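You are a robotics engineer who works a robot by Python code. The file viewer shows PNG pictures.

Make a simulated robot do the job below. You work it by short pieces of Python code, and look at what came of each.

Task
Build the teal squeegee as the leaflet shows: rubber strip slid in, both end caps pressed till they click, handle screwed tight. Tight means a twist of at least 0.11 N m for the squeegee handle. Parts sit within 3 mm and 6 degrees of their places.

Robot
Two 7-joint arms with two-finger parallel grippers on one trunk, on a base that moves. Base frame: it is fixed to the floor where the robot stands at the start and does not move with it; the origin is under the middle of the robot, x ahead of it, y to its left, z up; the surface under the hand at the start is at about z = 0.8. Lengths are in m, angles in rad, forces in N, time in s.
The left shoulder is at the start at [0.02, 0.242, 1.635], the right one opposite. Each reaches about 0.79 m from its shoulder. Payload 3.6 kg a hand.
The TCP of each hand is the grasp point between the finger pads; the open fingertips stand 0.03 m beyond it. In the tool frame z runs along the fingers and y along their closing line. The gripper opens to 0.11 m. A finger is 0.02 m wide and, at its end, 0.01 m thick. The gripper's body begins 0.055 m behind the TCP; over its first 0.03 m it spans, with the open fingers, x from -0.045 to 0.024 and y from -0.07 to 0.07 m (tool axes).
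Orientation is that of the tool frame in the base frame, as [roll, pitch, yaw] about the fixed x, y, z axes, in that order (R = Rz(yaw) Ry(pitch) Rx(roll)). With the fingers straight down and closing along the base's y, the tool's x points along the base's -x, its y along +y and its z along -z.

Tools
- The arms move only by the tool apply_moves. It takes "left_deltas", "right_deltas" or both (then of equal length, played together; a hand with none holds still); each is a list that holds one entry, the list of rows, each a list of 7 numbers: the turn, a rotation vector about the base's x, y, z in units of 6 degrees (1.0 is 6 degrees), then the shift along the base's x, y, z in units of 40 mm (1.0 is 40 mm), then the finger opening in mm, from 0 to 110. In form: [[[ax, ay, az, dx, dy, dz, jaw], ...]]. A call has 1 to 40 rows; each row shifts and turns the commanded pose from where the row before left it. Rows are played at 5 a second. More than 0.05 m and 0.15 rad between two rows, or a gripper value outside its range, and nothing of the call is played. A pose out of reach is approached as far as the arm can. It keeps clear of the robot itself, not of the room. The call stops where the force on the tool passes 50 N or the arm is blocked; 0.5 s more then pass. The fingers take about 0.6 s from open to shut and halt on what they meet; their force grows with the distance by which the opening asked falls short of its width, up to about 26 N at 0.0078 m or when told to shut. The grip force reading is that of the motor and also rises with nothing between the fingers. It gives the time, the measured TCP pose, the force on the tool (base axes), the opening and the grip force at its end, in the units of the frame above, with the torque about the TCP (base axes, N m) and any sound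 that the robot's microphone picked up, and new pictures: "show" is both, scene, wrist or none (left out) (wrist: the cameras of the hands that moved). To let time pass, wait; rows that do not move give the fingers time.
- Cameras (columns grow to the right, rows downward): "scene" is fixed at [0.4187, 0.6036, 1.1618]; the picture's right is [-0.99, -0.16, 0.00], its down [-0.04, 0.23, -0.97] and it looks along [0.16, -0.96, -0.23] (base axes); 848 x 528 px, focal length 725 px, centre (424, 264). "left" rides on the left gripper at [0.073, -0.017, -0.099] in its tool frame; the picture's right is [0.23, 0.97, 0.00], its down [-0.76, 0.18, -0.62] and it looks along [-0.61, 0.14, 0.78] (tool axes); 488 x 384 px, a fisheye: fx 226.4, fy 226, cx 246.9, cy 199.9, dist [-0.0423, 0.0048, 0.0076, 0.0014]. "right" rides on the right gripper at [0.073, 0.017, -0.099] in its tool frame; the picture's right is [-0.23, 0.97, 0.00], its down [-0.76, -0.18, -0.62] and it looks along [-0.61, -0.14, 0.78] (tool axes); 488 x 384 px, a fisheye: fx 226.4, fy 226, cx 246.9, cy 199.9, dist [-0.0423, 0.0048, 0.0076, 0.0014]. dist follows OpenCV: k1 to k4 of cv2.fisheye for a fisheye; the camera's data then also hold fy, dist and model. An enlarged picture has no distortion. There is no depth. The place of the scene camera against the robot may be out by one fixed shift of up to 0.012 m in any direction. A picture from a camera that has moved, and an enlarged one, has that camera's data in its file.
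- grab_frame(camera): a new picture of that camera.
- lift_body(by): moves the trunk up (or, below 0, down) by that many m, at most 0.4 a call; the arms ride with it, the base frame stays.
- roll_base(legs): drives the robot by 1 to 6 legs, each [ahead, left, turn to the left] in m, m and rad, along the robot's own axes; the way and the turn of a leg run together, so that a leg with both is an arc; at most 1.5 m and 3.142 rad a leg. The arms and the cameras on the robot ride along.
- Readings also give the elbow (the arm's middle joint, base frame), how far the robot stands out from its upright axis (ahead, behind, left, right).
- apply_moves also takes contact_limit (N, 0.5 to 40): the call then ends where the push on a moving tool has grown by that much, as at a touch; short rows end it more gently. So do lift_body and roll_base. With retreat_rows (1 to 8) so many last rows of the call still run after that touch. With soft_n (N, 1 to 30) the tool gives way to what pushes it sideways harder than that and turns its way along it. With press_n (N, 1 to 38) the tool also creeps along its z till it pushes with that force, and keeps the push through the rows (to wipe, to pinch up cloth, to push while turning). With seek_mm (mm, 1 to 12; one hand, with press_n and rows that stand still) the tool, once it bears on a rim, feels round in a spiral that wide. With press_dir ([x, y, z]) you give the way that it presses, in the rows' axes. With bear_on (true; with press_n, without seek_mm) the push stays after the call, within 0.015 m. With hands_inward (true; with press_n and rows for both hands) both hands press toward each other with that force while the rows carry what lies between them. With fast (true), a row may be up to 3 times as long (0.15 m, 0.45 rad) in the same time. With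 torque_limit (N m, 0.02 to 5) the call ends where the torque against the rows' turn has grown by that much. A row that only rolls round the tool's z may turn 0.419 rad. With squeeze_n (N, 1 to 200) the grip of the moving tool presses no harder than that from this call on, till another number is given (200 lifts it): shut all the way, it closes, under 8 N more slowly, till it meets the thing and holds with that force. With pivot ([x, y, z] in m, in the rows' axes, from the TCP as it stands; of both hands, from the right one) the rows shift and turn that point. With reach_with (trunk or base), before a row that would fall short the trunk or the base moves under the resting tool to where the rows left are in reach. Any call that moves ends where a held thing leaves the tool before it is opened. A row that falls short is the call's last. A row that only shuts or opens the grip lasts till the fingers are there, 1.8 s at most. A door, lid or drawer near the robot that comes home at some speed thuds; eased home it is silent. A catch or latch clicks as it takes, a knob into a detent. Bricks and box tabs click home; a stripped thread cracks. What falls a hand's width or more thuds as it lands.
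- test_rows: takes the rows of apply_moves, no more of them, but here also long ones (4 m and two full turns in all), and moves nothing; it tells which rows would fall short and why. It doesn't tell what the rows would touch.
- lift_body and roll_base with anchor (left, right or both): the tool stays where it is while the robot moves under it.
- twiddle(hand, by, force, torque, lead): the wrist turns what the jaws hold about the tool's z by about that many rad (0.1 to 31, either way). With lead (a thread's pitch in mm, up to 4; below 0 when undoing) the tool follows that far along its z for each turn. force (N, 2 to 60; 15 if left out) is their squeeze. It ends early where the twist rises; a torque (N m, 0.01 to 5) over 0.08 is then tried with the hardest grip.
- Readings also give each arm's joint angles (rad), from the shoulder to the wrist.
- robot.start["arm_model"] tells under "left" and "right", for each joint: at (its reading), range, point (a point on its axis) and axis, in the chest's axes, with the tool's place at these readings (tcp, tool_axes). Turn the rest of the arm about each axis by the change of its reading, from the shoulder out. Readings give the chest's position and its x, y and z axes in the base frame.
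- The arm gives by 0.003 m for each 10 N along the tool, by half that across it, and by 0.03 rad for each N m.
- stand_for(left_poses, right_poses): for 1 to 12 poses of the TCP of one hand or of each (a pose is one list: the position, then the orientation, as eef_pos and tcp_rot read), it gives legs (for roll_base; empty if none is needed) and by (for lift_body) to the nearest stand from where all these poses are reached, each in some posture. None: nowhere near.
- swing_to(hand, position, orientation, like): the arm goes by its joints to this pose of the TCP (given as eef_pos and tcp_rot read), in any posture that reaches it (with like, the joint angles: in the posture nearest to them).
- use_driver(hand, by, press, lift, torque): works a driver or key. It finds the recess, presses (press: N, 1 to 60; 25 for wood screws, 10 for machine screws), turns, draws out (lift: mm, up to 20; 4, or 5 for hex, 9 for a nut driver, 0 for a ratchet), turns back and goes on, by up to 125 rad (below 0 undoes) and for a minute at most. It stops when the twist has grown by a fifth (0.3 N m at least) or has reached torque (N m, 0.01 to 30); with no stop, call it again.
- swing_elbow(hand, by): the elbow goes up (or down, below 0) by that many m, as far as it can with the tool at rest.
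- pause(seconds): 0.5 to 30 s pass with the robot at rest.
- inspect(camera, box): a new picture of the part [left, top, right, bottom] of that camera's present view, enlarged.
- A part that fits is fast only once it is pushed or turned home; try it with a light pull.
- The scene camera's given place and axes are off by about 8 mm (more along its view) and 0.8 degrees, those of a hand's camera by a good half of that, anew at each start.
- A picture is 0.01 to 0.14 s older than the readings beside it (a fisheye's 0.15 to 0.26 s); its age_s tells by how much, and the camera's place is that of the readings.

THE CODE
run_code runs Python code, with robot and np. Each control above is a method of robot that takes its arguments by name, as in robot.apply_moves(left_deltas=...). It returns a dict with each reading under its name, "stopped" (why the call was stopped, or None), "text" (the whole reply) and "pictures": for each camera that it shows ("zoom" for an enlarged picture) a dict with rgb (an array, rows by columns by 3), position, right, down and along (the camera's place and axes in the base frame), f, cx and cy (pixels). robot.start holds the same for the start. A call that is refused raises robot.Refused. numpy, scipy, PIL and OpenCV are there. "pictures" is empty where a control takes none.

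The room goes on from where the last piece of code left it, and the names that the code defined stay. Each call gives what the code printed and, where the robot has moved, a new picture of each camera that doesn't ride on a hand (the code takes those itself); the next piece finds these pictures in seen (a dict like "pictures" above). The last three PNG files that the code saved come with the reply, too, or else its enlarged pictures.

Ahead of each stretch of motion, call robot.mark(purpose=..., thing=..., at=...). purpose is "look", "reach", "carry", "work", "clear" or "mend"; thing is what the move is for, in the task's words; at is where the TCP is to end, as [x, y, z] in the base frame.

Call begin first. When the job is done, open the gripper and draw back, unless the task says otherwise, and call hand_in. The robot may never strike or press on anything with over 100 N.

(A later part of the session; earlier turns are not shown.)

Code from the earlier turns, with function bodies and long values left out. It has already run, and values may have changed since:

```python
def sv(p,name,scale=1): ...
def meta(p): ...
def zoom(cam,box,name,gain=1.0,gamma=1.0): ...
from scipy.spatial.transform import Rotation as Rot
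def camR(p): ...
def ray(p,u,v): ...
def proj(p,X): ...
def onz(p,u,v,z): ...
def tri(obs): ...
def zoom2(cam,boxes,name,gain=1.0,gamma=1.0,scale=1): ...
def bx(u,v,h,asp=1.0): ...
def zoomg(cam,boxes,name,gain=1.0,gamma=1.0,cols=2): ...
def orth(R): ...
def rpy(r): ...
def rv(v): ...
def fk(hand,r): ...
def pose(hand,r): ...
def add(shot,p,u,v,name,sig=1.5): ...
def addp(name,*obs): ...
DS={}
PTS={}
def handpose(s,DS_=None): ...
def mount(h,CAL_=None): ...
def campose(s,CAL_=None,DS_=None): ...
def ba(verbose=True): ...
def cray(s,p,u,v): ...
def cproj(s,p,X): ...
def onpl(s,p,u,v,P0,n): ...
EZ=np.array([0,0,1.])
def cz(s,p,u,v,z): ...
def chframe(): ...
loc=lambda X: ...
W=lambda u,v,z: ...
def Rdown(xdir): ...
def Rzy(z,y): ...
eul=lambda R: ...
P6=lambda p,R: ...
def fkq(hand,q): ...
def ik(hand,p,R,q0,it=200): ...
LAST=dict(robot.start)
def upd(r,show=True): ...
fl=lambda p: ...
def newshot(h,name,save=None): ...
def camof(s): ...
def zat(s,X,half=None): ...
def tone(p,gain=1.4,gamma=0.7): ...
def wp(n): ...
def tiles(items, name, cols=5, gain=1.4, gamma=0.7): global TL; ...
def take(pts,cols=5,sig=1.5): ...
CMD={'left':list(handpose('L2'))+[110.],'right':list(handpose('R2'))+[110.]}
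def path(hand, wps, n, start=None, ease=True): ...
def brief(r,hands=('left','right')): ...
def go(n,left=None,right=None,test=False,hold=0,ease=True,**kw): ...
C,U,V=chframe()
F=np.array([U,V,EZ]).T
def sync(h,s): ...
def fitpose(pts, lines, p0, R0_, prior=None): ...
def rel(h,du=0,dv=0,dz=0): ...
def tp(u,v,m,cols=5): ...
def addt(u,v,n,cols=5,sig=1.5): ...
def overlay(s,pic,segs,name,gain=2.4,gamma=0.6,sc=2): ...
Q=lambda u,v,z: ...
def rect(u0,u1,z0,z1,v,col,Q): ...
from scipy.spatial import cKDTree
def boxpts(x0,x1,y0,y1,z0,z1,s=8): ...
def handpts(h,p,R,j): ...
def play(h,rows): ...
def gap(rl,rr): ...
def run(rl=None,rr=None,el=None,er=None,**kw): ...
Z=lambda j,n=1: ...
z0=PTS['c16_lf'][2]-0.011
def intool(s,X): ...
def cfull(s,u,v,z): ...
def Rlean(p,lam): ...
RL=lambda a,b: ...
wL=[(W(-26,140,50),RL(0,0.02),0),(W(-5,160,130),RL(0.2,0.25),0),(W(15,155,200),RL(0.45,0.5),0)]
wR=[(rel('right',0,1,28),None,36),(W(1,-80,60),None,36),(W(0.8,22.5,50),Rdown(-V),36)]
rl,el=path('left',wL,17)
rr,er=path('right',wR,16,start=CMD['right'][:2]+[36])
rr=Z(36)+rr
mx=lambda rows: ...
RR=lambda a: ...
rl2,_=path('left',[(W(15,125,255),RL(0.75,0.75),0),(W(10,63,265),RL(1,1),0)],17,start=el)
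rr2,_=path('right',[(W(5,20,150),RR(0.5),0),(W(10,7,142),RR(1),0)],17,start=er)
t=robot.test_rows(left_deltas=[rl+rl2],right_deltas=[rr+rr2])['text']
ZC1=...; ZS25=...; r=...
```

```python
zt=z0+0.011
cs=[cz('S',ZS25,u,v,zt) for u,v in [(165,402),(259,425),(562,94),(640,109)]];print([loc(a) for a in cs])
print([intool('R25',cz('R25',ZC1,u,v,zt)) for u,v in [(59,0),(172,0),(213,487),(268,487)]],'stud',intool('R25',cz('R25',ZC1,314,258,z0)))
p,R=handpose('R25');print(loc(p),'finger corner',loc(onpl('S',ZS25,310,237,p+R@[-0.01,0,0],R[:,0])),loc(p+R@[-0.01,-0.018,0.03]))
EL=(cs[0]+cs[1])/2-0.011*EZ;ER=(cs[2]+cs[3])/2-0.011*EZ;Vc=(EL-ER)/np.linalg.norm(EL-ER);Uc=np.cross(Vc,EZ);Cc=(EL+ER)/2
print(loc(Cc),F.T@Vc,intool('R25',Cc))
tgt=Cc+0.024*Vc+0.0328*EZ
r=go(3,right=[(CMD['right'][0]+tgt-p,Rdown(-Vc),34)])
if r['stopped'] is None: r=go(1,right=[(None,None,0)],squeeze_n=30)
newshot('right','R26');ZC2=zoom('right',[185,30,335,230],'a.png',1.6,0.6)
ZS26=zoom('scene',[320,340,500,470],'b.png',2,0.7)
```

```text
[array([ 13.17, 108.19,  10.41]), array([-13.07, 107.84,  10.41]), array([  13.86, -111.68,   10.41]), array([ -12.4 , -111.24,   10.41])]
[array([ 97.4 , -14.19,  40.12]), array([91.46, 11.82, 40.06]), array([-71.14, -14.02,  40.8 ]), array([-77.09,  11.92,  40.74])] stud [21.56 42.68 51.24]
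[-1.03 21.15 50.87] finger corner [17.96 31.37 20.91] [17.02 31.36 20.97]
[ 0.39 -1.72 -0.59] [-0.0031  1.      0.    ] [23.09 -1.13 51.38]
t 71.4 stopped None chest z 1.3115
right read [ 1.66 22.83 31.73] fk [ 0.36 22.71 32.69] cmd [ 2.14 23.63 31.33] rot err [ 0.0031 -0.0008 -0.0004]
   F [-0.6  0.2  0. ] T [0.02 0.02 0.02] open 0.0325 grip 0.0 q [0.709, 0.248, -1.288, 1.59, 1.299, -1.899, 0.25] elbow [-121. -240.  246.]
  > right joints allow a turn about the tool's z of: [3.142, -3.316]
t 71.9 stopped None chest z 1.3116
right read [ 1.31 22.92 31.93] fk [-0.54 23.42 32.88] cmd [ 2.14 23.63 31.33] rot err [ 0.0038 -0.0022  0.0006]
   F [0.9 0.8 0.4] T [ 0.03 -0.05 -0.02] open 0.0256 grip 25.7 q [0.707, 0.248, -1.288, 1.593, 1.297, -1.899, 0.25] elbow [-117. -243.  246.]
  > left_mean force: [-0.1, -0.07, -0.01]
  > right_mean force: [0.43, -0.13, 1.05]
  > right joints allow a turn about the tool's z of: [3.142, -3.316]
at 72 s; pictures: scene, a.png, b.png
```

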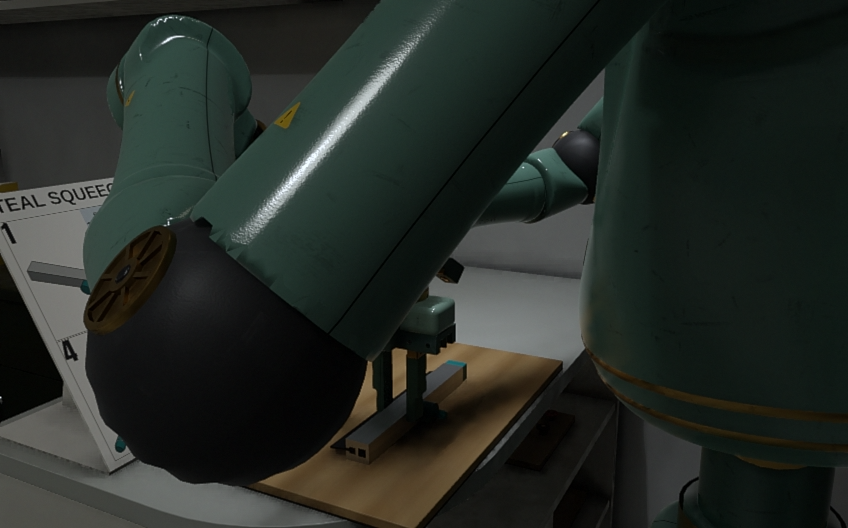

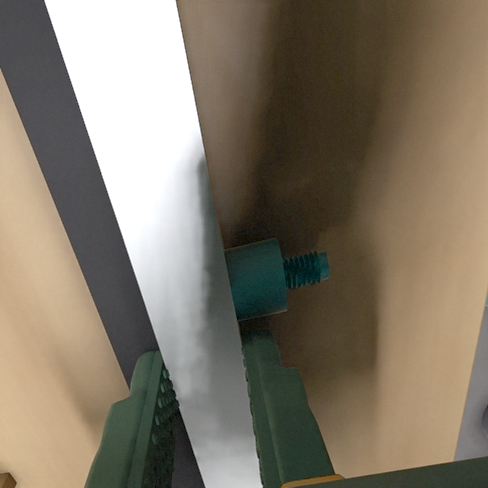

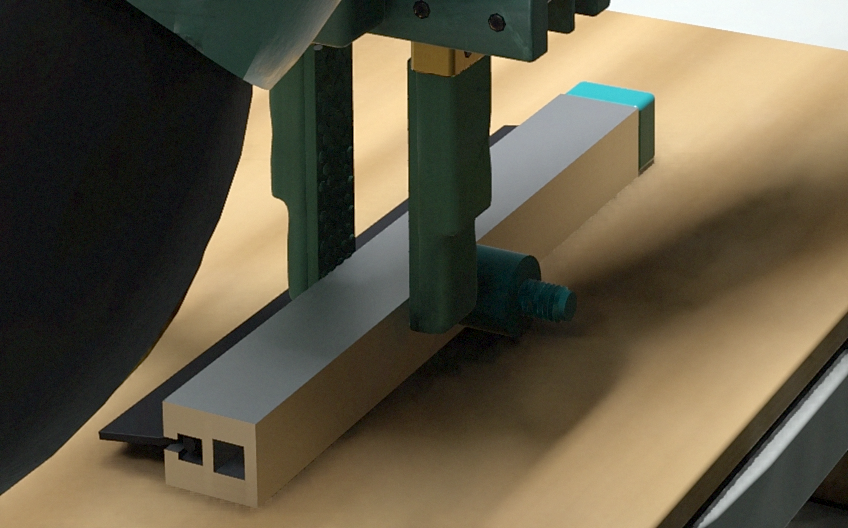

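```python
cs=[cz('S',ZS26,u,v,zt) for u,v in [(162,400),(256,423),(562,94),(639,109)]]
p,R=handpose('R26');Cc=np.mean(cs,0)-0.011*EZ;print(intool('R26',Cc),'stud',intool('R26',cz('R26',ZC2,328,265,z0)),[intool('R26',cz('R26',ZC2,u,v,zt)) for u,v in [(44,0),(176,0),(204,487)]])
CH_T=np.array([0.0246,0,0.0329])
zb=z0-0.011;SP=W(10,40,0);SP[2]=zb
offR=CMD['right'][0]-p;print(F.T@offR)
wR=[]
for a in (0.02,0.2,0.4,0.6,0.8,1.0):
    l=a*np.pi/2;cl=0.003 if a==1 else 0.012
    q=p+(SP-0.0329*V-p)*a;q[2]=zb+cl+0.1486*np.sin(l)+0.0439*np.cos(l);wR.append((q+offR,RR(a),0))
offL=F@np.array([-0.001,-0.0015,0.0005])
wL=[(W(15,128,258),RL(0.75,0.78),0),(SP+0.02345*V+(0.234+0.0246+0.016)*EZ+offL,RL(1,1),0)]
rl,el=path('left',wL,19);rr,er=path('right',wR,19)
print(gap(rl,rr),mx(rl),mx(rr))
print('lowest hand pt',[round(1000*(handpts('right',*a)[:,2].min()-zb)) for a in play('right',rr)])
chp=boxpts(-86,149,-33,13,22,44)
print('chan-left gap',[round(1000*cKDTree(handpts('left',*a)).query(b[0]+chp@b[1].T)[0].min()) for a,b in zip(play('left',rl),play('right',rr))])
t=robot.test_rows(left_deltas=[rl],right_deltas=[rr])['text'];print(t)
if t.startswith('every') and min(gap(rl,rr))>=15 and max(mx(rl)[0],mx(rr)[0])<0.149:
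    robot.mark(purpose='carry',thing='end cap',at=fl(wL[-1][0]))
    r=run(rl,rr,el,er)
    newshot('right','R27');ZC3=zoom('right',[185,30,335,230],'a.png',1.6,0.6)
    newshot('left','L27','l.png');ZA6=zoom('left',[185,150,285,260],'b.png',2.0,0.6)
```

```text
[24.78 -0.35 33.19] stud [24.29 43.42 33.08] [array([ 94.41, -13.36,  21.91]), array([88.39, 13.03, 21.87]), array([-51.88, -13.91,  22.56])]
[ 0.0016  0.0009 -0.0014]
[58, 61, 68, 75, 81, 87, 93, 97, 97, 96, 96, 95, 96, 95, 92, 93, 96, 101, 105] (np.float64(0.127), np.float64(0.009)) (np.float64(0.127), np.float64(0.011))
lowest hand pt [21, 30, 39, 47, 56, 66, 77, 88, 99, 110, 120, 123, 112, 101, 89, 76, 64, 54, 45]
chan-left gap [156, 150, 142, 134, 125, 116, 104, 92, 78, 64, 49, 37, 27, 20, 16, 17, 21, 25, 29]
every row is in reach
t 76.2 stopped None chest z 1.3119
left read [  9.25  62.88 264.23] fk [  9.26  62.33 265.18] cmd [  9.    61.95 263.51] rot err [ 0.0017  0.0041 -0.0002]
   F [-0.3  0.1  0.3] T [-0.02  0.02 -0.02] open 0.0249 grip 25.4 q [0.286, 0.452, -0.55, 1.911, 2.192, -1.108, 2.206] elbow [-225.  414.  214.]
right read [  8.84   7.44 139.53] fk [  9.12   6.91 140.61] cmd [ 11.65   8.04 138.64] rot err [ 0.0034 -0.0058 -0.0095]
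   F [0.3 0.2 0. ] T [-0.04  0.03 -0.02] open 0.0256 grip 26.0 q [0.187, 0.405, -0.531, 1.534, 2.414, -1.286, -1.358] elbow [-251. -301.  203.]
  > left joints allow a turn about the tool's z of: [3.491, -1.396]
  > right joints allow a turn about the tool's z of: [4.712, -1.92]
at 76 s; pictures: scene, a.png, l.png, b.png
```

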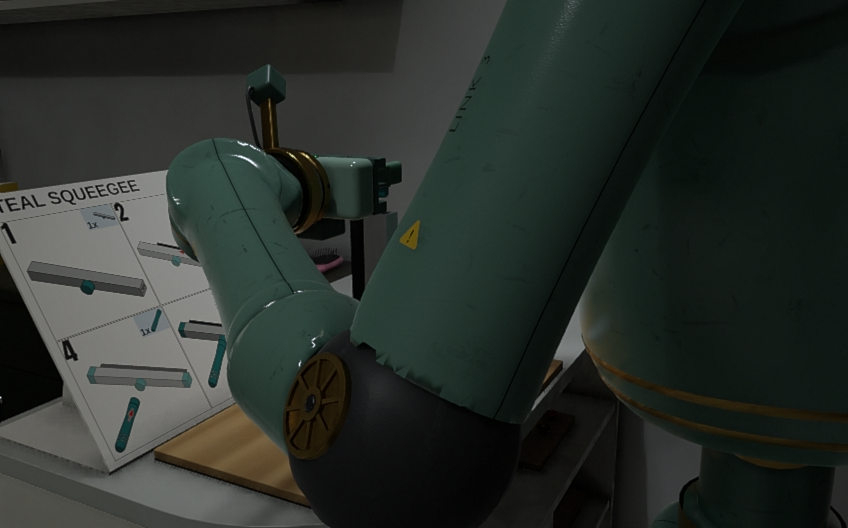

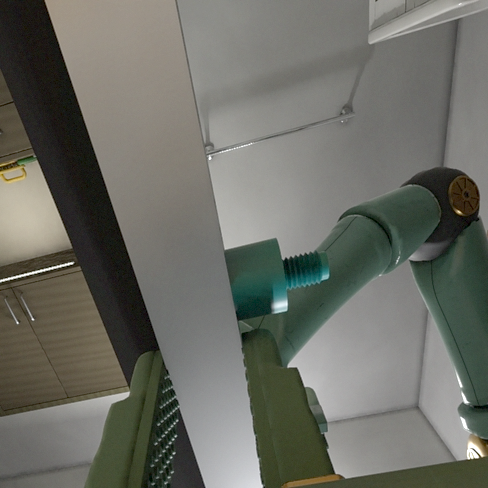

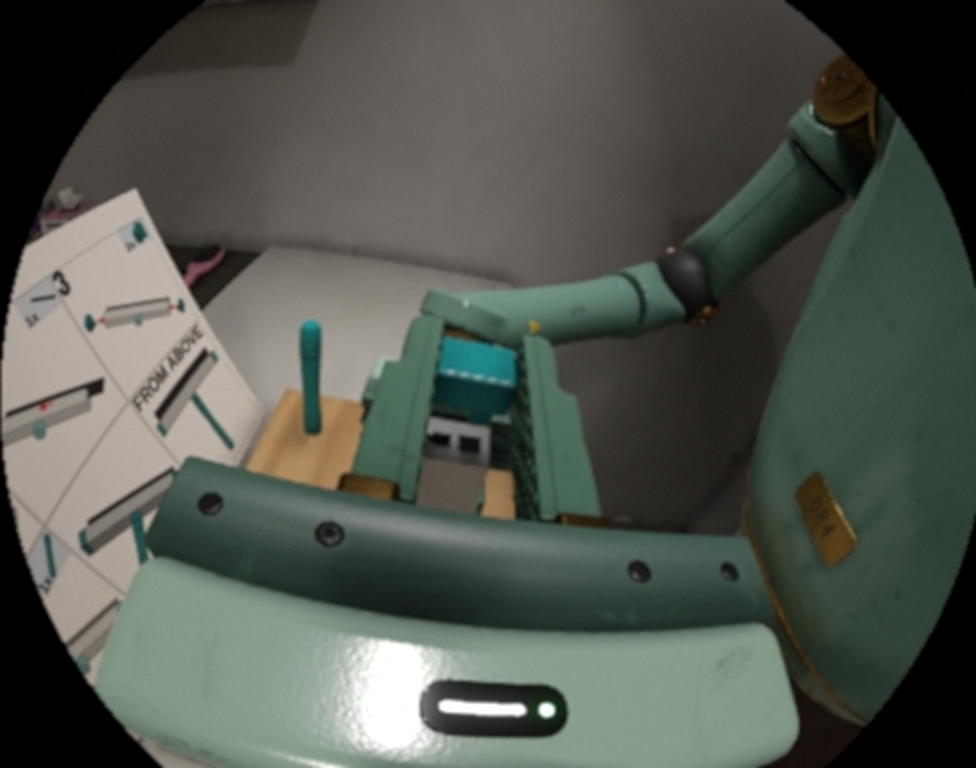

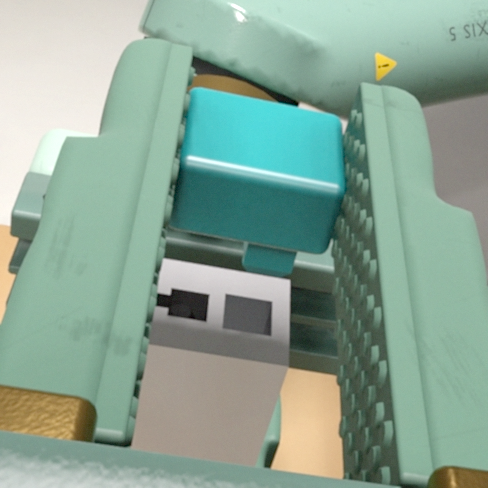

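```python
r=go(5,right=[(rel('right',0,0,-4),None,0)],left=[(rel('left',0,0,-12),None,0)],ease=False,contact_limit=4)
newshot('right','R28');newshot('left','L28');ZA7=zoom('left',[200,170,270,250],'b.png',2.0,0.6)
p,R=handpose('R28');print('top end by right hand',loc(p+R@(CH_T-[0.11,0,0])),'foot',loc(p+R@(CH_T+[0.124,0,0])), 'in left tool',intool('L28',p+R@(CH_T+[-0.11,0.0052,0])))
print('rel rot',handpose('L28')[1].T@R)
ZS28=zoom('scene',[325,160,435,260],'a.png',3,0.6)
```

```text
t 77.6 stopped stopped in row 5 (right hand): the force on the tool changed by as much as was asked; the commanded pose now lies on the row's line, as far along as the tool got chest z 1.3119
left read [ 10.36  62.74 257.93] fk [  9.35  63.3  258.36] cmd [  9.    61.95 251.51] rot err [ 0.0023  0.0033 -0.0003]
   F [-0.1  0.3 -0.5] T [-0.02 -0.02  0.01] open 0.0249 grip 26.3 q [0.278, 0.45, -0.55, 1.894, 2.203, -1.115, 2.182] elbow [-226.  412.  213.]
right read [  9.64   6.97 138.53] fk [  9.18   7.26 139.55] cmd [ 11.65   8.04 134.64] rot err [ 0.0033 -0.0014 -0.0023]
   F [ 0.1  0.7 -2. ] T [-0.04  0.03 -0.03] open 0.0256 grip 26.3 q [0.192, 0.403, -0.534, 1.525, 2.419, -1.295, -1.354] elbow [-248. -299.  202.]
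  > left joints allow a turn about the tool's z of: [3.491, -1.396]
  > right joints allow a turn about the tool's z of: [4.712, -1.92]
  > stopped in row 5 (right hand): the force on the tool changed by as much as was asked; the commanded pose now lies on the row's line, as far along as the tool got
top end by right hand [  9.82  39.31 224.53] foot [10.36 40.06 -9.47] in left tool [-33.48   5.42  23.76]
rel rot [[-1.     -0.0049  0.0002]
 [-0.0049  1.     -0.0021]
 [-0.0002 -0.0021 -1.    ]]
at 78 s; pictures: scene, b.png, a.png
```

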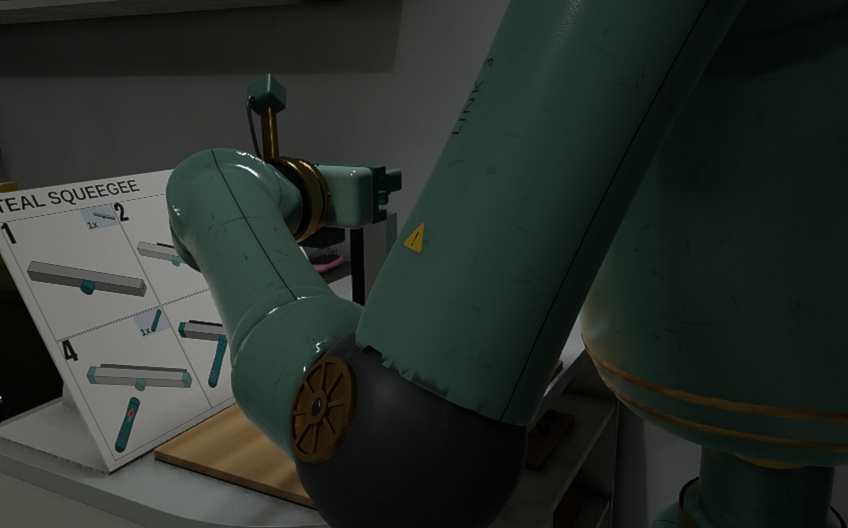

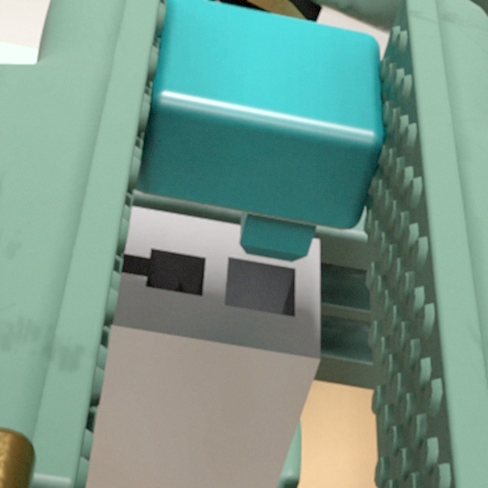

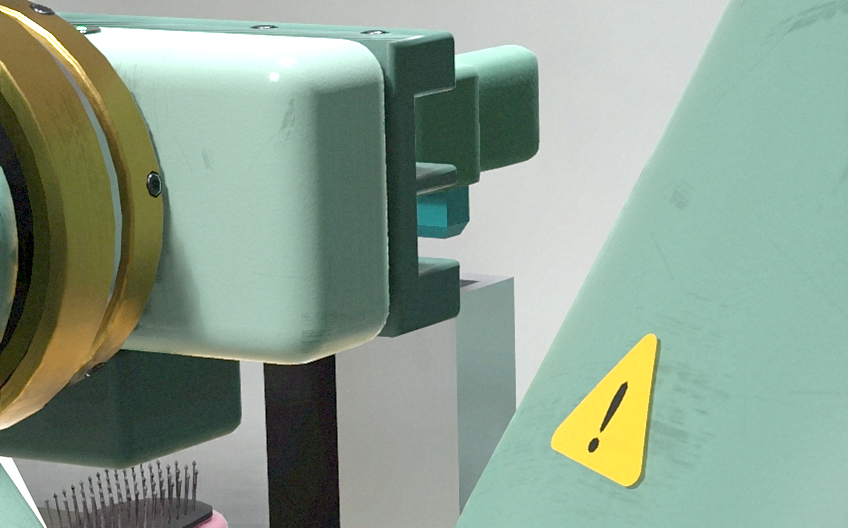

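```python
add('S',ZS28,447,226,('L28',(-0.0223,0.00935,0.01935)),1.5)
add('S',ZS28,469,222,('L28',(-0.0223,0.00935,0.02755)),1.5)
ba(False);print(DS['L28'])
pts=[('L28',ZA7,u,v,m) for u,v,m in [(228,257,(0,0.8,4.4)),(295,268,(0,9.6,4.4)),(294,316,(0,9.6,-4.4)),(224,305,(0,0.8,-4.4)),(151,249,(0,-9.25,3.5)),(205,257,(0,-2.25,3.5)),(202,296,(0,-2.25,-3.5)),(146,286,(0,-9.25,-3.5)),(321,238,(0,13,11)),(320,358,(0,13,-11))]]
pts+=[('S',ZS28,457,289,(0,13,-11)),('S',ZS28,514,277,(0,13,11))]
p,R=handpose('L28')
for P_ in (pts[:-2],pts):
    pe,Re=fitpose(P_,[('L28',ZA7,279,487,(0,13,-11),(1,13,-11),0),('L28',ZA7,115,326,(0,0,-11),(0,1,-11),0)],p+R@[-0.0335,0,0.0237],R,prior=[0,0,0,30,100,100])
    print('socket in tool',intool('L28',pe+Re@[0,0.0052,0]),Rot.from_matrix(R.T@Re).as_rotvec())
print('peg',[intool('L28',onpl('L28',ZA7,u,v,p+R@[0,0,0.0194],R[:,2])) for u,v in [(240,244),(311,255)]], 'cap width', [intool('L28',onpl('L28',ZA7,u,v,p+R@[0,0,0.0132],R[:,2])) for u,v in [(150,193),(340,228)]])
```

```text
rms 0.42972560075893096
[ 0.0012  0.0003 -0.0012  0.0001 -0.0001  0.    ]
fit rms 0.064 max 0.16
socket in tool [-33.79   5.83  24.93] [ 0.0003 -0.0003 -0.0008]
fit rms 0.178 max 0.806
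socket in tool [-33.67   5.86  24.91] [ 0.0009 -0.0087 -0.0037]
peg [array([-22.61,   1.19,  19.4 ]), array([-22.4 ,   9.74,  19.4 ])] cap width [array([-12.17, -10.52,  13.2 ]), array([-12.35,  10.75,  13.2 ])]
at 78 s; pictures: none, as the robot has not moved
```

```python
ZS29=zoom('scene',[368,188,416,222],'a.png',3,0.6)
ZA8=zoom('left',[222,192,254,232],'b.png',2.2,0.6)
print(meta(ZS29)['f'],meta(ZS28)['f'])
```

```text
11264.0 3829.8
at 78 s; pictures: a.png, b.png
```

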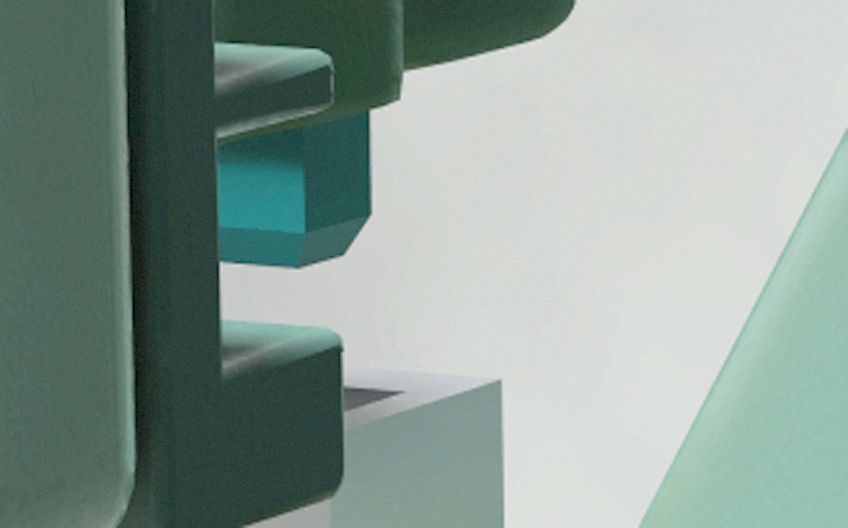

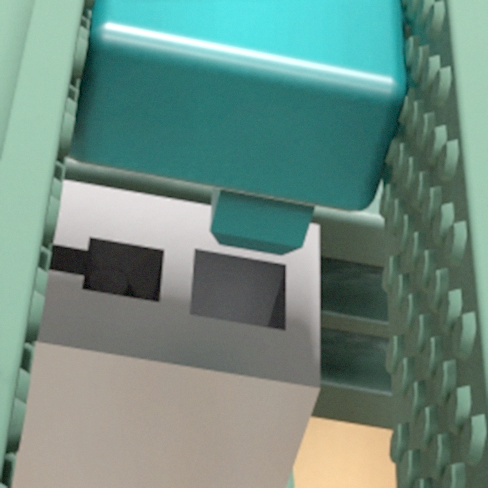

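```python
def ctri(*obs):
    A=np.zeros((3,3));b=np.zeros(3);rs=[cray(*o) for o in obs]
    for o,d in rs:
        M=np.eye(3)-np.outer(d,d);A+=M;b+=M@o
    X=np.linalg.solve(A,b);return X,[round(float(1000*np.linalg.norm(np.cross(X-o,d))),2) for o,d in rs]
for n,a,b,m in [('peg near-right',(305,233),(304,246),(0,4.1,-4.1)),('peg tip near-right',(299,268),(293,255),(-2.2,3,-3)),('socket far-right',(407,391),(286,266),(0,4.4,4.4)),('chan far-right',(501,379),(322,224),(0,7.8,11))]:
    X,e=ctri(('S',ZS29,*a),('L28',ZA8,*b));print(n,intool('L28',X)-m,e)
```

```text
peg near-right [-22.32   5.29  23.32] [0.03, 0.03]
peg tip near-right [-22.3    5.7   22.95] [0.3, 0.3]
socket far-right [-33.98   5.99  25.09] [0.15, 0.15]
chan far-right [-33.83   5.93  25.04] [0.09, 0.09]
at 78 s; pictures: none, as the robot has not moved
```

```python
CMD['left'][0]=W(9,61.95,257.3);CMD['right'][0]=W(11.65,8.04,137.6)
robot.mark(purpose='work',thing='end cap',at=fl(W(9,61,235)))
r=go(3,right=[(rel('right',0,0,-1.8),None,0)],left=[(rel('left',-0.5,-1.8,-8),None,0)],ease=False)
newshot('right','R30');newshot('left','L30')
ZS30=zoom('scene',[368,194,416,228],'a.png',3,0.6)
ZA9=zoom('left',[222,192,254,232],'b.png',2.2,0.6)
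```

```text
t 78.6 stopped None chest z 1.3115
left read [  9.74  62.1  248.33] fk [  9.15  62.13 249.48] cmd [  8.5   60.15 249.3 ] rot err [ 0.0021  0.0028 -0.0001]
   F [0.2 1.  0.3] T [0.03 0.   0.01] open 0.0249 grip 25.8 q [0.267, 0.442, -0.552, 1.874, 2.208, -1.121, 2.155] elbow [-231.  409.  212.]
right read [  9.83   6.72 138.23] fk [  9.63   6.7  138.49] cmd [ 11.65   8.04 135.8 ] rot err [ 0.0056  0.0003 -0.0017]
   F [-1.2 -1.3  5. ] T [-0.11  0.08  0.07] open 0.0256 grip 25.7 q [0.192, 0.403, -0.534, 1.522, 2.421, -1.297, -1.354] elbow [-248. -299.  202.]
  > left joints allow a turn about the tool's z of: [3.491, -1.396]
  > right joints allow a turn about the tool's z of: [4.712, -1.92]
at 79 s; pictures: scene, a.png, b.png
```

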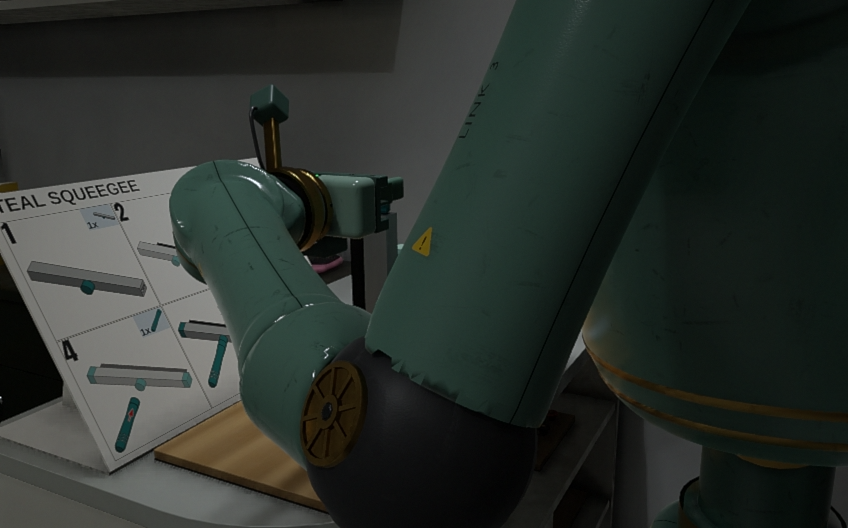

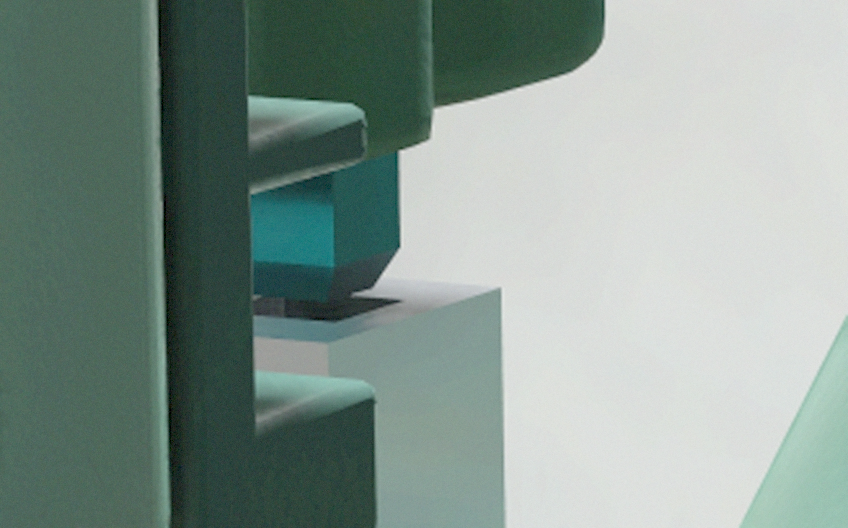

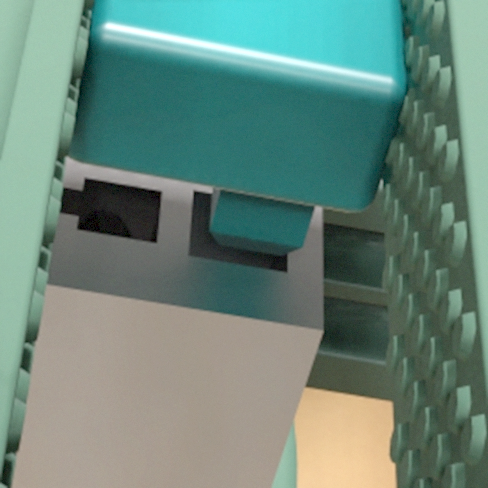

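```python
r=go(13,left=[(rel('left',0,0,-17.5),None,0)],ease=False,contact_limit=15)
brief(r,['right'])
newshot('right','R31');newshot('left','L31')
ZS31=zoom('scene',[368,194,416,228],'a.png',3,0.6)
ZA10=zoom('left',[222,192,254,232],'b.png',2.2,0.6)
```

```text
t 81.4 stopped None chest z 1.3117
left read [  9.07  60.7  236.33] fk [  8.65  61.19 236.59] cmd [  8.5   60.15 231.8 ] rot err [-0.0058  0.0027 -0.0001]
   F [0.6 0.3 9. ] T [-0.14  0.05 -0.03] open 0.0249 grip 26.1 q [0.251, 0.426, -0.552, 1.833, 2.231, -1.136, 2.103] elbow [-233.  408.  207.]
  > left joints allow a turn about the tool's z of: [3.316, -1.571]
  > heard: snap
t 81.4 stopped None chest z 1.3117
right read [  9.32   6.97 138.33] fk [  9.04   7.25 138.48] cmd [ 11.65   8.04 135.8 ] rot err [ 0.0048 -0.0034 -0.0031]
   F [-0.3 -2.   4. ] T [-0.08  0.01  0.04] open 0.0256 grip 25.9 q [0.192, 0.401, -0.534, 1.52, 2.421, -1.299, -1.358] elbow [-246. -302.  202.]
  > left joints allow a turn about the tool's z of: [3.316, -1.571]
  > heard: snap
at 81 s; pictures: scene, a.png, b.png
```

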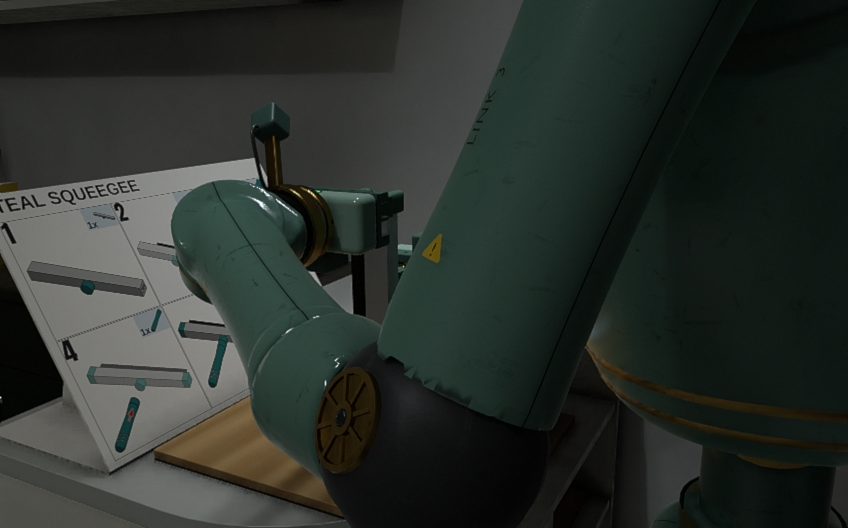

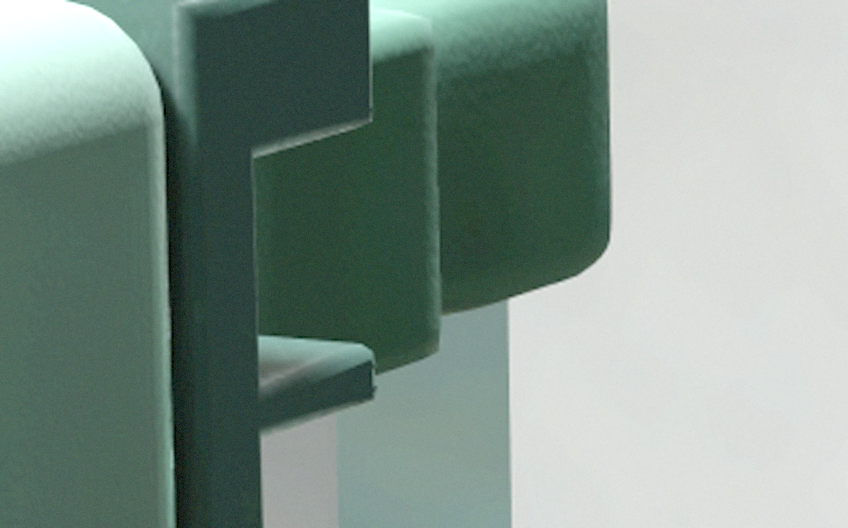

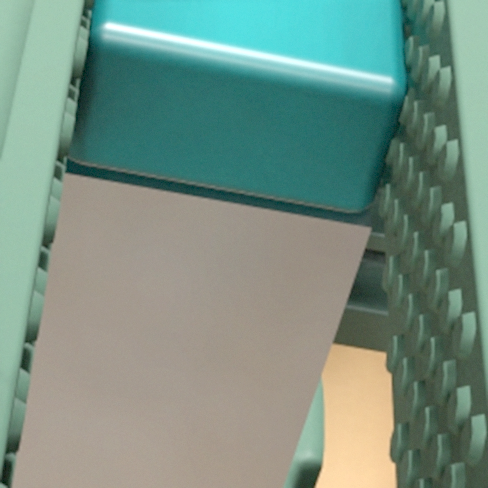

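```python
r=go(3,left=[(rel('left',0,0,7.2),None,0)],ease=False)
brief(r,['right'])
newshot('left','L32');ZA11=zoom('left',[222,192,254,232],'b.png',2.2,0.6)
Hh=PTS['h_top'];print(loc(Hh))
RS=Rzy(V,EZ)
for sv_,su in((-100,20),(-150,20),(0,20)):
  for zc in (85,):
    st=W(su,sv_,zc)
    print(sv_,robot.stand_for(left_poses=[P6(Hh-0.012*EZ,Rdown(V)),P6(st+0.175*EZ,Rdown(V)),P6(st+0.15*EZ,Rdown(V))],right_poses=[P6(st-RS@CH_T,RS)])['text'].replace('\n',' '))
print(robot.stand_for(left_poses=[P6(Hh-0.012*EZ,Rdown(V))])['text'])
print(robot.stand_for(left_poses=[P6(Hh-0.012*EZ,Rdown(-U))])['text'])
```

```text
t 82.6 stopped None chest z 1.3115
left read [ 10.25  62.17 240.23] fk [  8.66  61.64 239.79] cmd [  8.5   60.15 239.  ] rot err [ 0.0018  0.0018 -0.0001]
   F [ 1.1  0.9 -0.1] T [-0.    0.01 -0.01] open 0.0249 grip 25.8 q [0.258, 0.436, -0.557, 1.85, 2.217, -1.126, 2.122] elbow [-233.  411.  213.]
  > left joints allow a turn about the tool's z of: [3.491, -1.571]
  > heard: pop
t 82.6 stopped None chest z 1.3115
right read [ 10.44   8.31 137.73] fk [  9.89   8.5  139.38] cmd [ 11.65   8.04 135.8 ] rot err [ 0.0132 -0.0041 -0.003 ]
   F [0.5 0.9 2.9] T [ 0.19 -0.02  0.01] open 0.0256 grip 25.8 q [0.192, 0.396, -0.532, 1.517, 2.428, -1.302, -1.363] elbow [-246. -299.  200.]
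  > left joints allow a turn about the tool's z of: [3.491, -1.571]
  > heard: pop
[ 144.73 -180.2   123.5 ]
-100 legs: [[0.0, -0.225, 0.0]] by: -0.2
-150 legs: [[0.0, -0.225, 0.0]] by: -0.2
0 legs: [[0.0, -0.225, 0.0]] by: -0.2
legs: [[0.0, -0.15, 0.0], [0.0, 0.0, -0.262]]
by: -0.1
legs: [[0.0, -0.15, 0.0], [0.0, 0.0, -0.262]]
by: -0.1
at 83 s; pictures: scene, b.png
```

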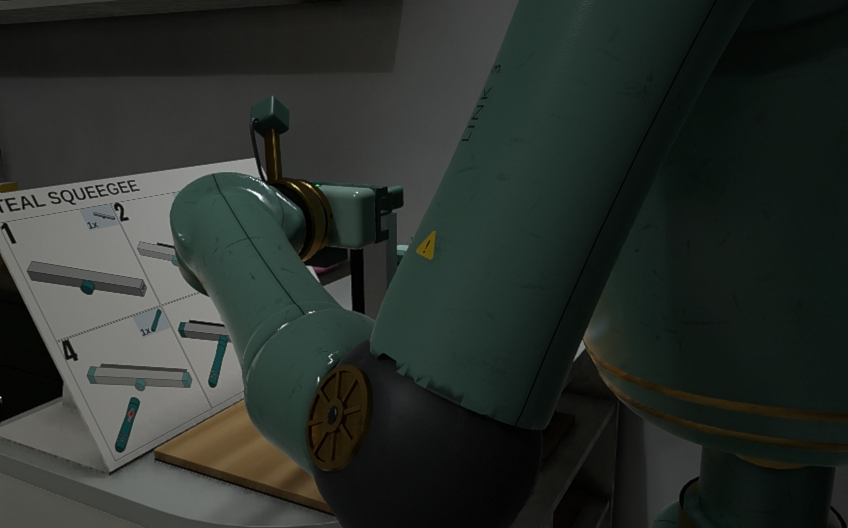

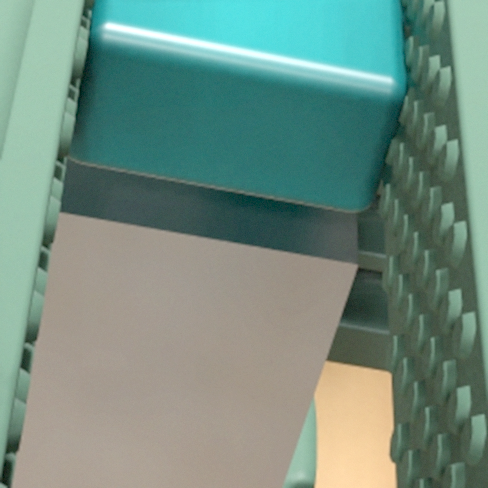

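```python
robot.mark(purpose='mend',thing='end cap',at=fl(W(9,61,236)))
r=go(3,left=[(rel('left',0,0,9.5),None,0)])
newshot('left','L33');ZA12=zoom('left',[222,192,254,232],'a.png',2.2,0.6);ZS33=zoom('scene',[368,194,416,228],'c.png',3,0.6)
r=go(8,left=[(rel('left',0,0,-11),None,0)],ease=False,contact_limit=4)
newshot('left','L34');ZA13=zoom('left',[222,192,254,232],'b.png',2.2,0.6)
```

```text
t 83.5 stopped None chest z 1.3115
left read [  9.37  61.65 248.73] fk [  9.97  61.89 248.99] cmd [  8.5   60.15 248.5 ] rot err [ 0.0024  0.0029 -0.0003]
   F [ 0.3 -0.1 -0.7] T [-0.    0.04  0.03] open 0.0249 grip 26.3 q [0.272, 0.445, -0.559, 1.871, 2.21, -1.114, 2.15] elbow [-229.  410.  215.]
  > left joints allow a turn about the tool's z of: [3.491, -1.396]
t 85.5 stopped None chest z 1.3115
left read [  9.67  62.61 237.83] fk [  9.05  61.78 238.1 ] cmd [  8.5   60.15 237.5 ] rot err [ 0.0015  0.0042 -0.0001]
   F [ 0.7 -0.9 -0.5] T [-0.    0.03  0.02] open 0.0249 grip 26.5 q [0.258, 0.436, -0.559, 1.843, 2.224, -1.126, 2.114] elbow [-235.  410.  209.]
  > left joints allow a turn about the tool's z of: [3.491, -1.571]
at 86 s; pictures: scene, a.png, c.png, b.png
```

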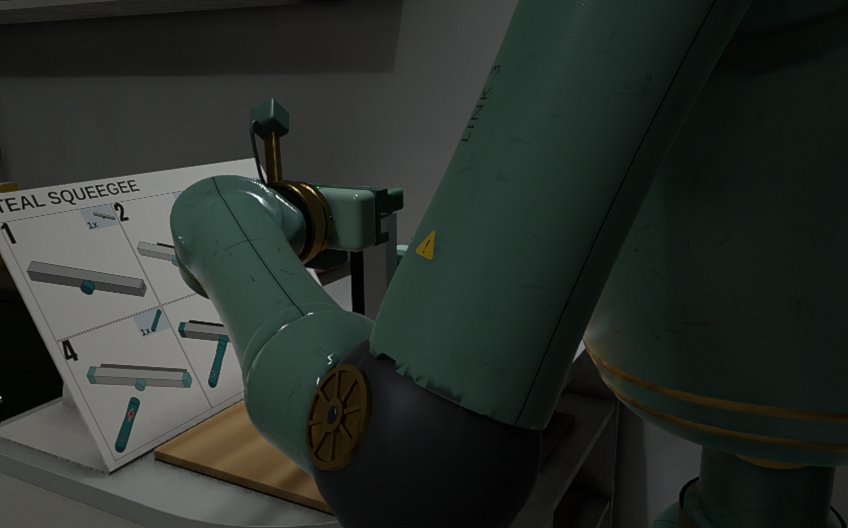

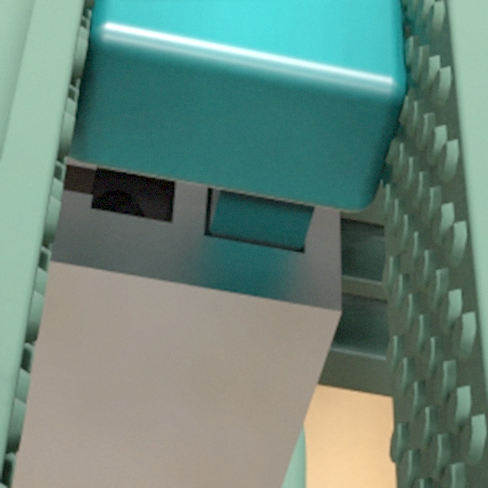

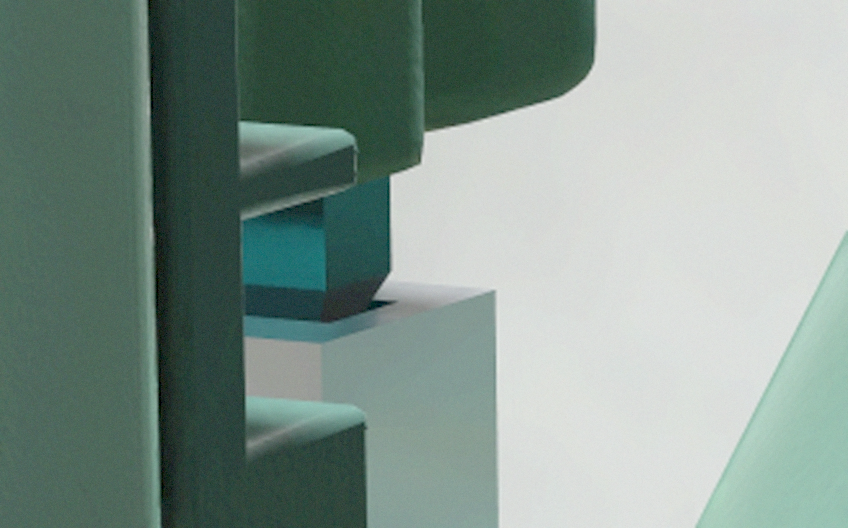

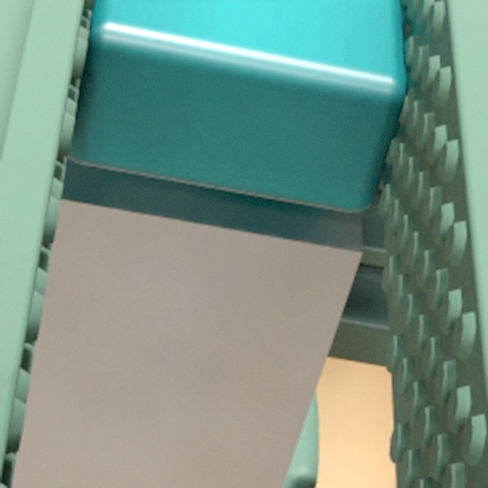

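```python
r=go(9,left=[(rel('left',-0.3,0.4,-10),None,0)],ease=False,contact_limit=22)
brief(r,['right'])
newshot('right','R35');newshot('left','L35');ZA14=zoom('left',[222,192,254,232],'b.png',2.2,0.6)
ZC5=zoom('right',[185,30,335,230],'a.png',1.6,0.6)
```

```text
t 87.5 stopped None chest z 1.3113
left read [  9.19  63.07 235.23] fk [  8.52  62.88 235.46] cmd [  8.2   60.55 227.5 ] rot err [-0.0161 -0.0005  0.0005]
   F [ 0.2  1.6 21.9] T [-0.28  0.04 -0.02] open 0.0249 grip 25.8 q [0.251, 0.426, -0.553, 1.824, 2.246, -1.134, 2.082] elbow [-234.  405.  209.]
  > left joints allow a turn about the tool's z of: [3.316, -1.571]
  > heard: snap
t 87.5 stopped None chest z 1.3113
right read [ 10.19   8.44 137.73] fk [  8.69   9.04 138.53] cmd [ 11.65   8.04 135.8 ] rot err [ 0.0112 -0.0052 -0.0046]
   F [2.  0.5 2.5] T [ 0.16 -0.06 -0.03] open 0.0256 grip 25.8 q [0.192, 0.396, -0.532, 1.515, 2.426, -1.3, -1.365] elbow [-246. -300.  203.]
  > left joints allow a turn about the tool's z of: [3.316, -1.571]
  > heard: snap
at 88 s; pictures: scene, b.png, a.png
```

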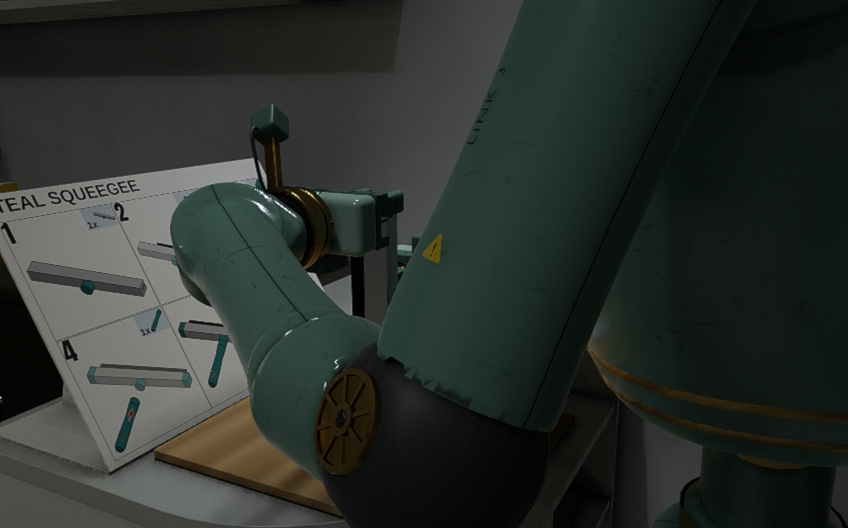

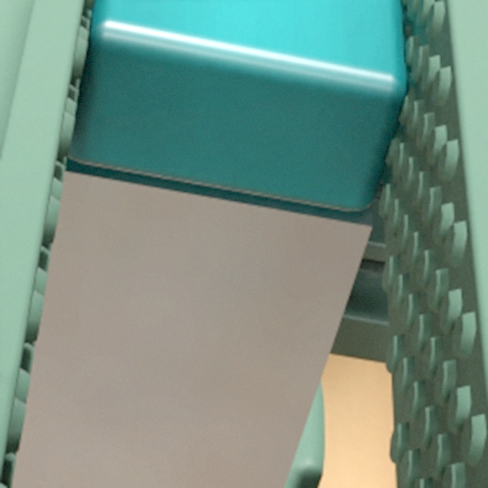

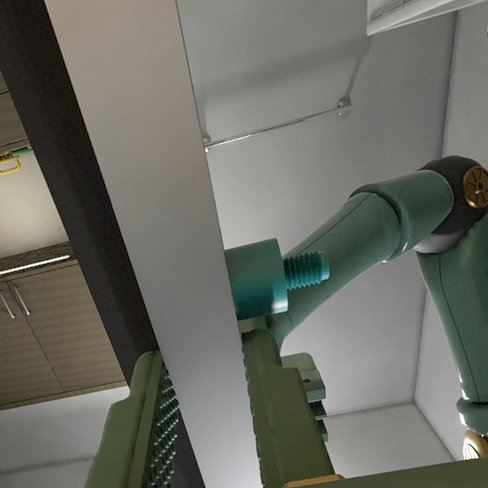

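```python
robot.mark(purpose='work',thing='end cap',at=fl(W(9,62,237)))
r=go(4,left=[(rel('left',0,0,8.5),None,0)],hold=3)
brief(r,['right'])
newshot('left','L36');ZA15=zoom('left',[222,192,254,232],'b.png',2.2,0.6)
```

```text
t 89.0 stopped None chest z 1.3114
left read [  8.68  63.   235.53] fk [  9.11  62.48 235.83] cmd [  8.2   60.55 236.  ] rot err [-0.0049 -0.0007  0.0011]
   F [ 1.8 -1.5 -1. ] T [-0.28 -0.1   0.05] open 0.0246 grip 26.1 q [0.251, 0.435, -0.557, 1.838, 2.232, -1.126, 2.094] elbow [-235.  410.  209.]
  > left_mean force: [1.37, -2.12, 0.12]
  > right_mean force: [-0.77, 1.55, 3.42]
  > left joints allow a turn about the tool's z of: [3.316, -1.571]
t 89.0 stopped None chest z 1.3114
right read [  9.93   8.56 137.83] fk [ 10.     7.86 137.97] cmd [ 11.65   8.04 135.8 ] rot err [ 0.0098 -0.0051 -0.002 ]
   F [-0.9  1.5  2.4] T [ 0.07 -0.12  0.04] open 0.0256 grip 25.9 q [0.19, 0.398, -0.532, 1.518, 2.424, -1.3, -1.363] elbow [-246. -299.  200.]
  > left_mean force: [1.37, -2.12, 0.12]
  > right_mean force: [-0.77, 1.55, 3.42]
  > left joints allow a turn about the tool's z of: [3.316, -1.571]
at 89 s; pictures: scene, b.png
```

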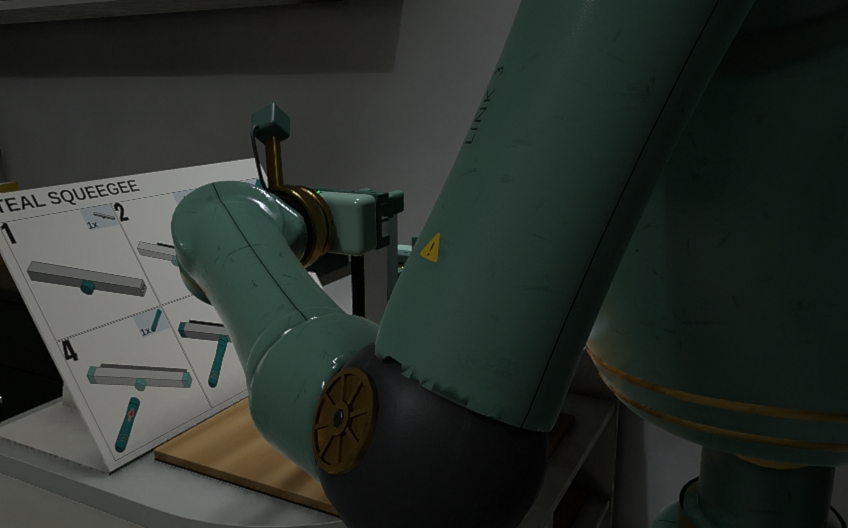

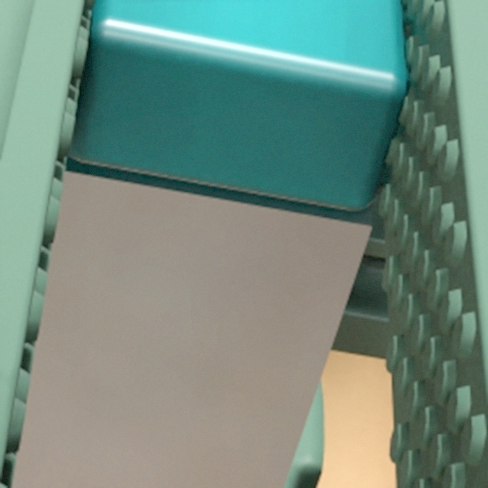

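```python
r=go(1,left=[(rel('left',0,0,0.75),None,0)],hold=2)
newshot('left','L37');newshot('right','R37');ZA16=zoom('left',[222,192,254,232],'b.png',2.2,0.6)
CH=orth(np.array(LAST['chest axes']).T);CP=np.array(LAST['chest position']);print(loc(CP),LAST['robot x, y, heading'],LAST['stands out'])
def ikw(h,p,R,dv=0,dz=0,du=0,q0=None,turn=0):
    O=CP+F@np.array([du,dv,dz])/1000;A=rv(turn*EZ)@CH
    q,e,el=ik(h,A.T@(p-O),A.T@R,LAST[h+'_joint angles'] if q0 is None else q0);return np.round(q,2),round(e,4),np.round(loc(O+A@el))
for dv in(-200,-240):
    print('dv',dv)
    for xd,n in((V,'V'),(-U,'-U'),(-V-U,'-V-U')):
        print(' handle',n,*ikw('left',Hh-0.005*EZ,Rdown(xd),dv,q0=[0.8,0,-1,1,1.2,-1.8,1]))
    for su,sv_ in((20,-130),(80,-130),(60,-80)):
        st=W(su,sv_,80)
        print(' screw',su,sv_,*ikw('left',st+0.18*EZ,Rdown(-U),dv,q0=[0.8,0.4,-1,1.6,1.4,-1.8,1]),'| R',*ikw('right',st-RS@CH_T,RS,dv))
    print(' place',*ikw('right',W(78,-10,33),Rdown(-V),dv,q0=[0.8,0,-1,1,1.2,-1.8,0]))
```

```text
t 89.7 stopped None chest z 1.3114
left read [  8.71  63.22 235.53] fk [  9.11  62.07 236.58] cmd [  8.2   60.55 236.75] rot err [-0.0042 -0.0004  0.0022]
   F [ 1.3 -1.3 -2.7] T [-0.24 -0.1   0.09] open 0.0246 grip 26.1 q [0.253, 0.436, -0.559, 1.84, 2.231, -1.124, 2.096] elbow [-234.  406.  204.]
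  > left_mean force: [0.99, -3.07, -2.32]
  > right_mean force: [-0.85, 2.21, 3.4]
  > left joints allow a turn about the tool's z of: [3.491, -1.571]
[-331.12   48.9   488.63] [0.214, 0.0431, -0.332] [0.419, 0.301, 0.433, 0.424]
dv -200
 handle V [ 1.01 -0.12 -1.07  0.95  1.39 -1.95 -0.05] 0.0001 [-54.  30. 321.]
 handle -U [ 0.95 -0.16 -0.92  0.95  1.27 -2.03  1.49] 0.0 [-65.  19. 309.]
 handle -V-U [ 0.91 -0.19 -0.82  0.95  1.19 -2.07  2.26] 0.0001 [-72.  11. 303.]
 screw 20 -130 [ 1.28  0.28 -1.32  1.88  2.12 -2.28  2.35] 0.0 [-21. 150. 389.] | R [ 0.46  0.36 -0.92  1.1   2.76 -1.22 -0.15] 0.0 [-176. -480.  219.]
 screw 80 -130 [ 1.27  0.23 -1.24  1.64  2.07 -2.3   2.15] 0.0 [-19. 135. 388.] | R [ 0.64  0.2  -0.88  0.7   2.83 -1.45 -0.12] 0.0001 [-125. -431.  239.]
 screw 60 -80 [ 1.26  0.4  -1.25  1.83  2.11 -2.29  2.17] 0.0 [-32. 187. 388.] | R [ 0.59  0.15 -0.91  0.81  2.75 -1.29 -0.16] 0.0 [-136. -417.  228.]
 place [ 0.97 -0.37 -1.31  0.39  1.24 -1.49 -0.2 ] 0.0949 [ -85. -252.  322.]
dv -240
 handle V [ 0.98  0.01 -1.05  1.1   1.43 -2.01 -0.03] 0.0 [-56.  29. 309.]
 handle -U [ 0.9  -0.04 -0.9   1.1   1.33 -2.1   1.52] 0.0 [-68.  16. 295.]
 handle -V-U [ 0.86 -0.08 -0.8   1.1   1.25 -2.15  2.28] 0.0 [-76.   5. 287.]
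 screw 20 -130 [ 1.27  0.4  -1.3   1.97  2.13 -2.28  2.31] 0.0 [-31. 148. 389.] | R [ 0.48  0.27 -0.93  1.07  2.7  -1.16 -0.16] 0.0001 [-170. -493.  214.]
 screw 80 -130 [ 1.26  0.35 -1.23  1.73  2.09 -2.3   2.12] 0.0001 [-27. 132. 388.] | R [ 0.66  0.11 -0.89  0.65  2.8  -1.39 -0.15] 0.0 [-119. -443.  240.]
 screw 60 -80 [ 1.24  0.52 -1.22  1.9   2.12 -2.28  2.12] 0.0 [-46. 182. 388.] | R [ 0.62  0.05 -0.91  0.72  2.72 -1.25 -0.19] 0.0 [-130. -424.  232.]
 place [ 0.99 -0.37 -1.24  0.22  1.16 -1.44 -0.23] 0.195 [ -81. -293.  327.]
at 90 s; pictures: scene, b.png
```

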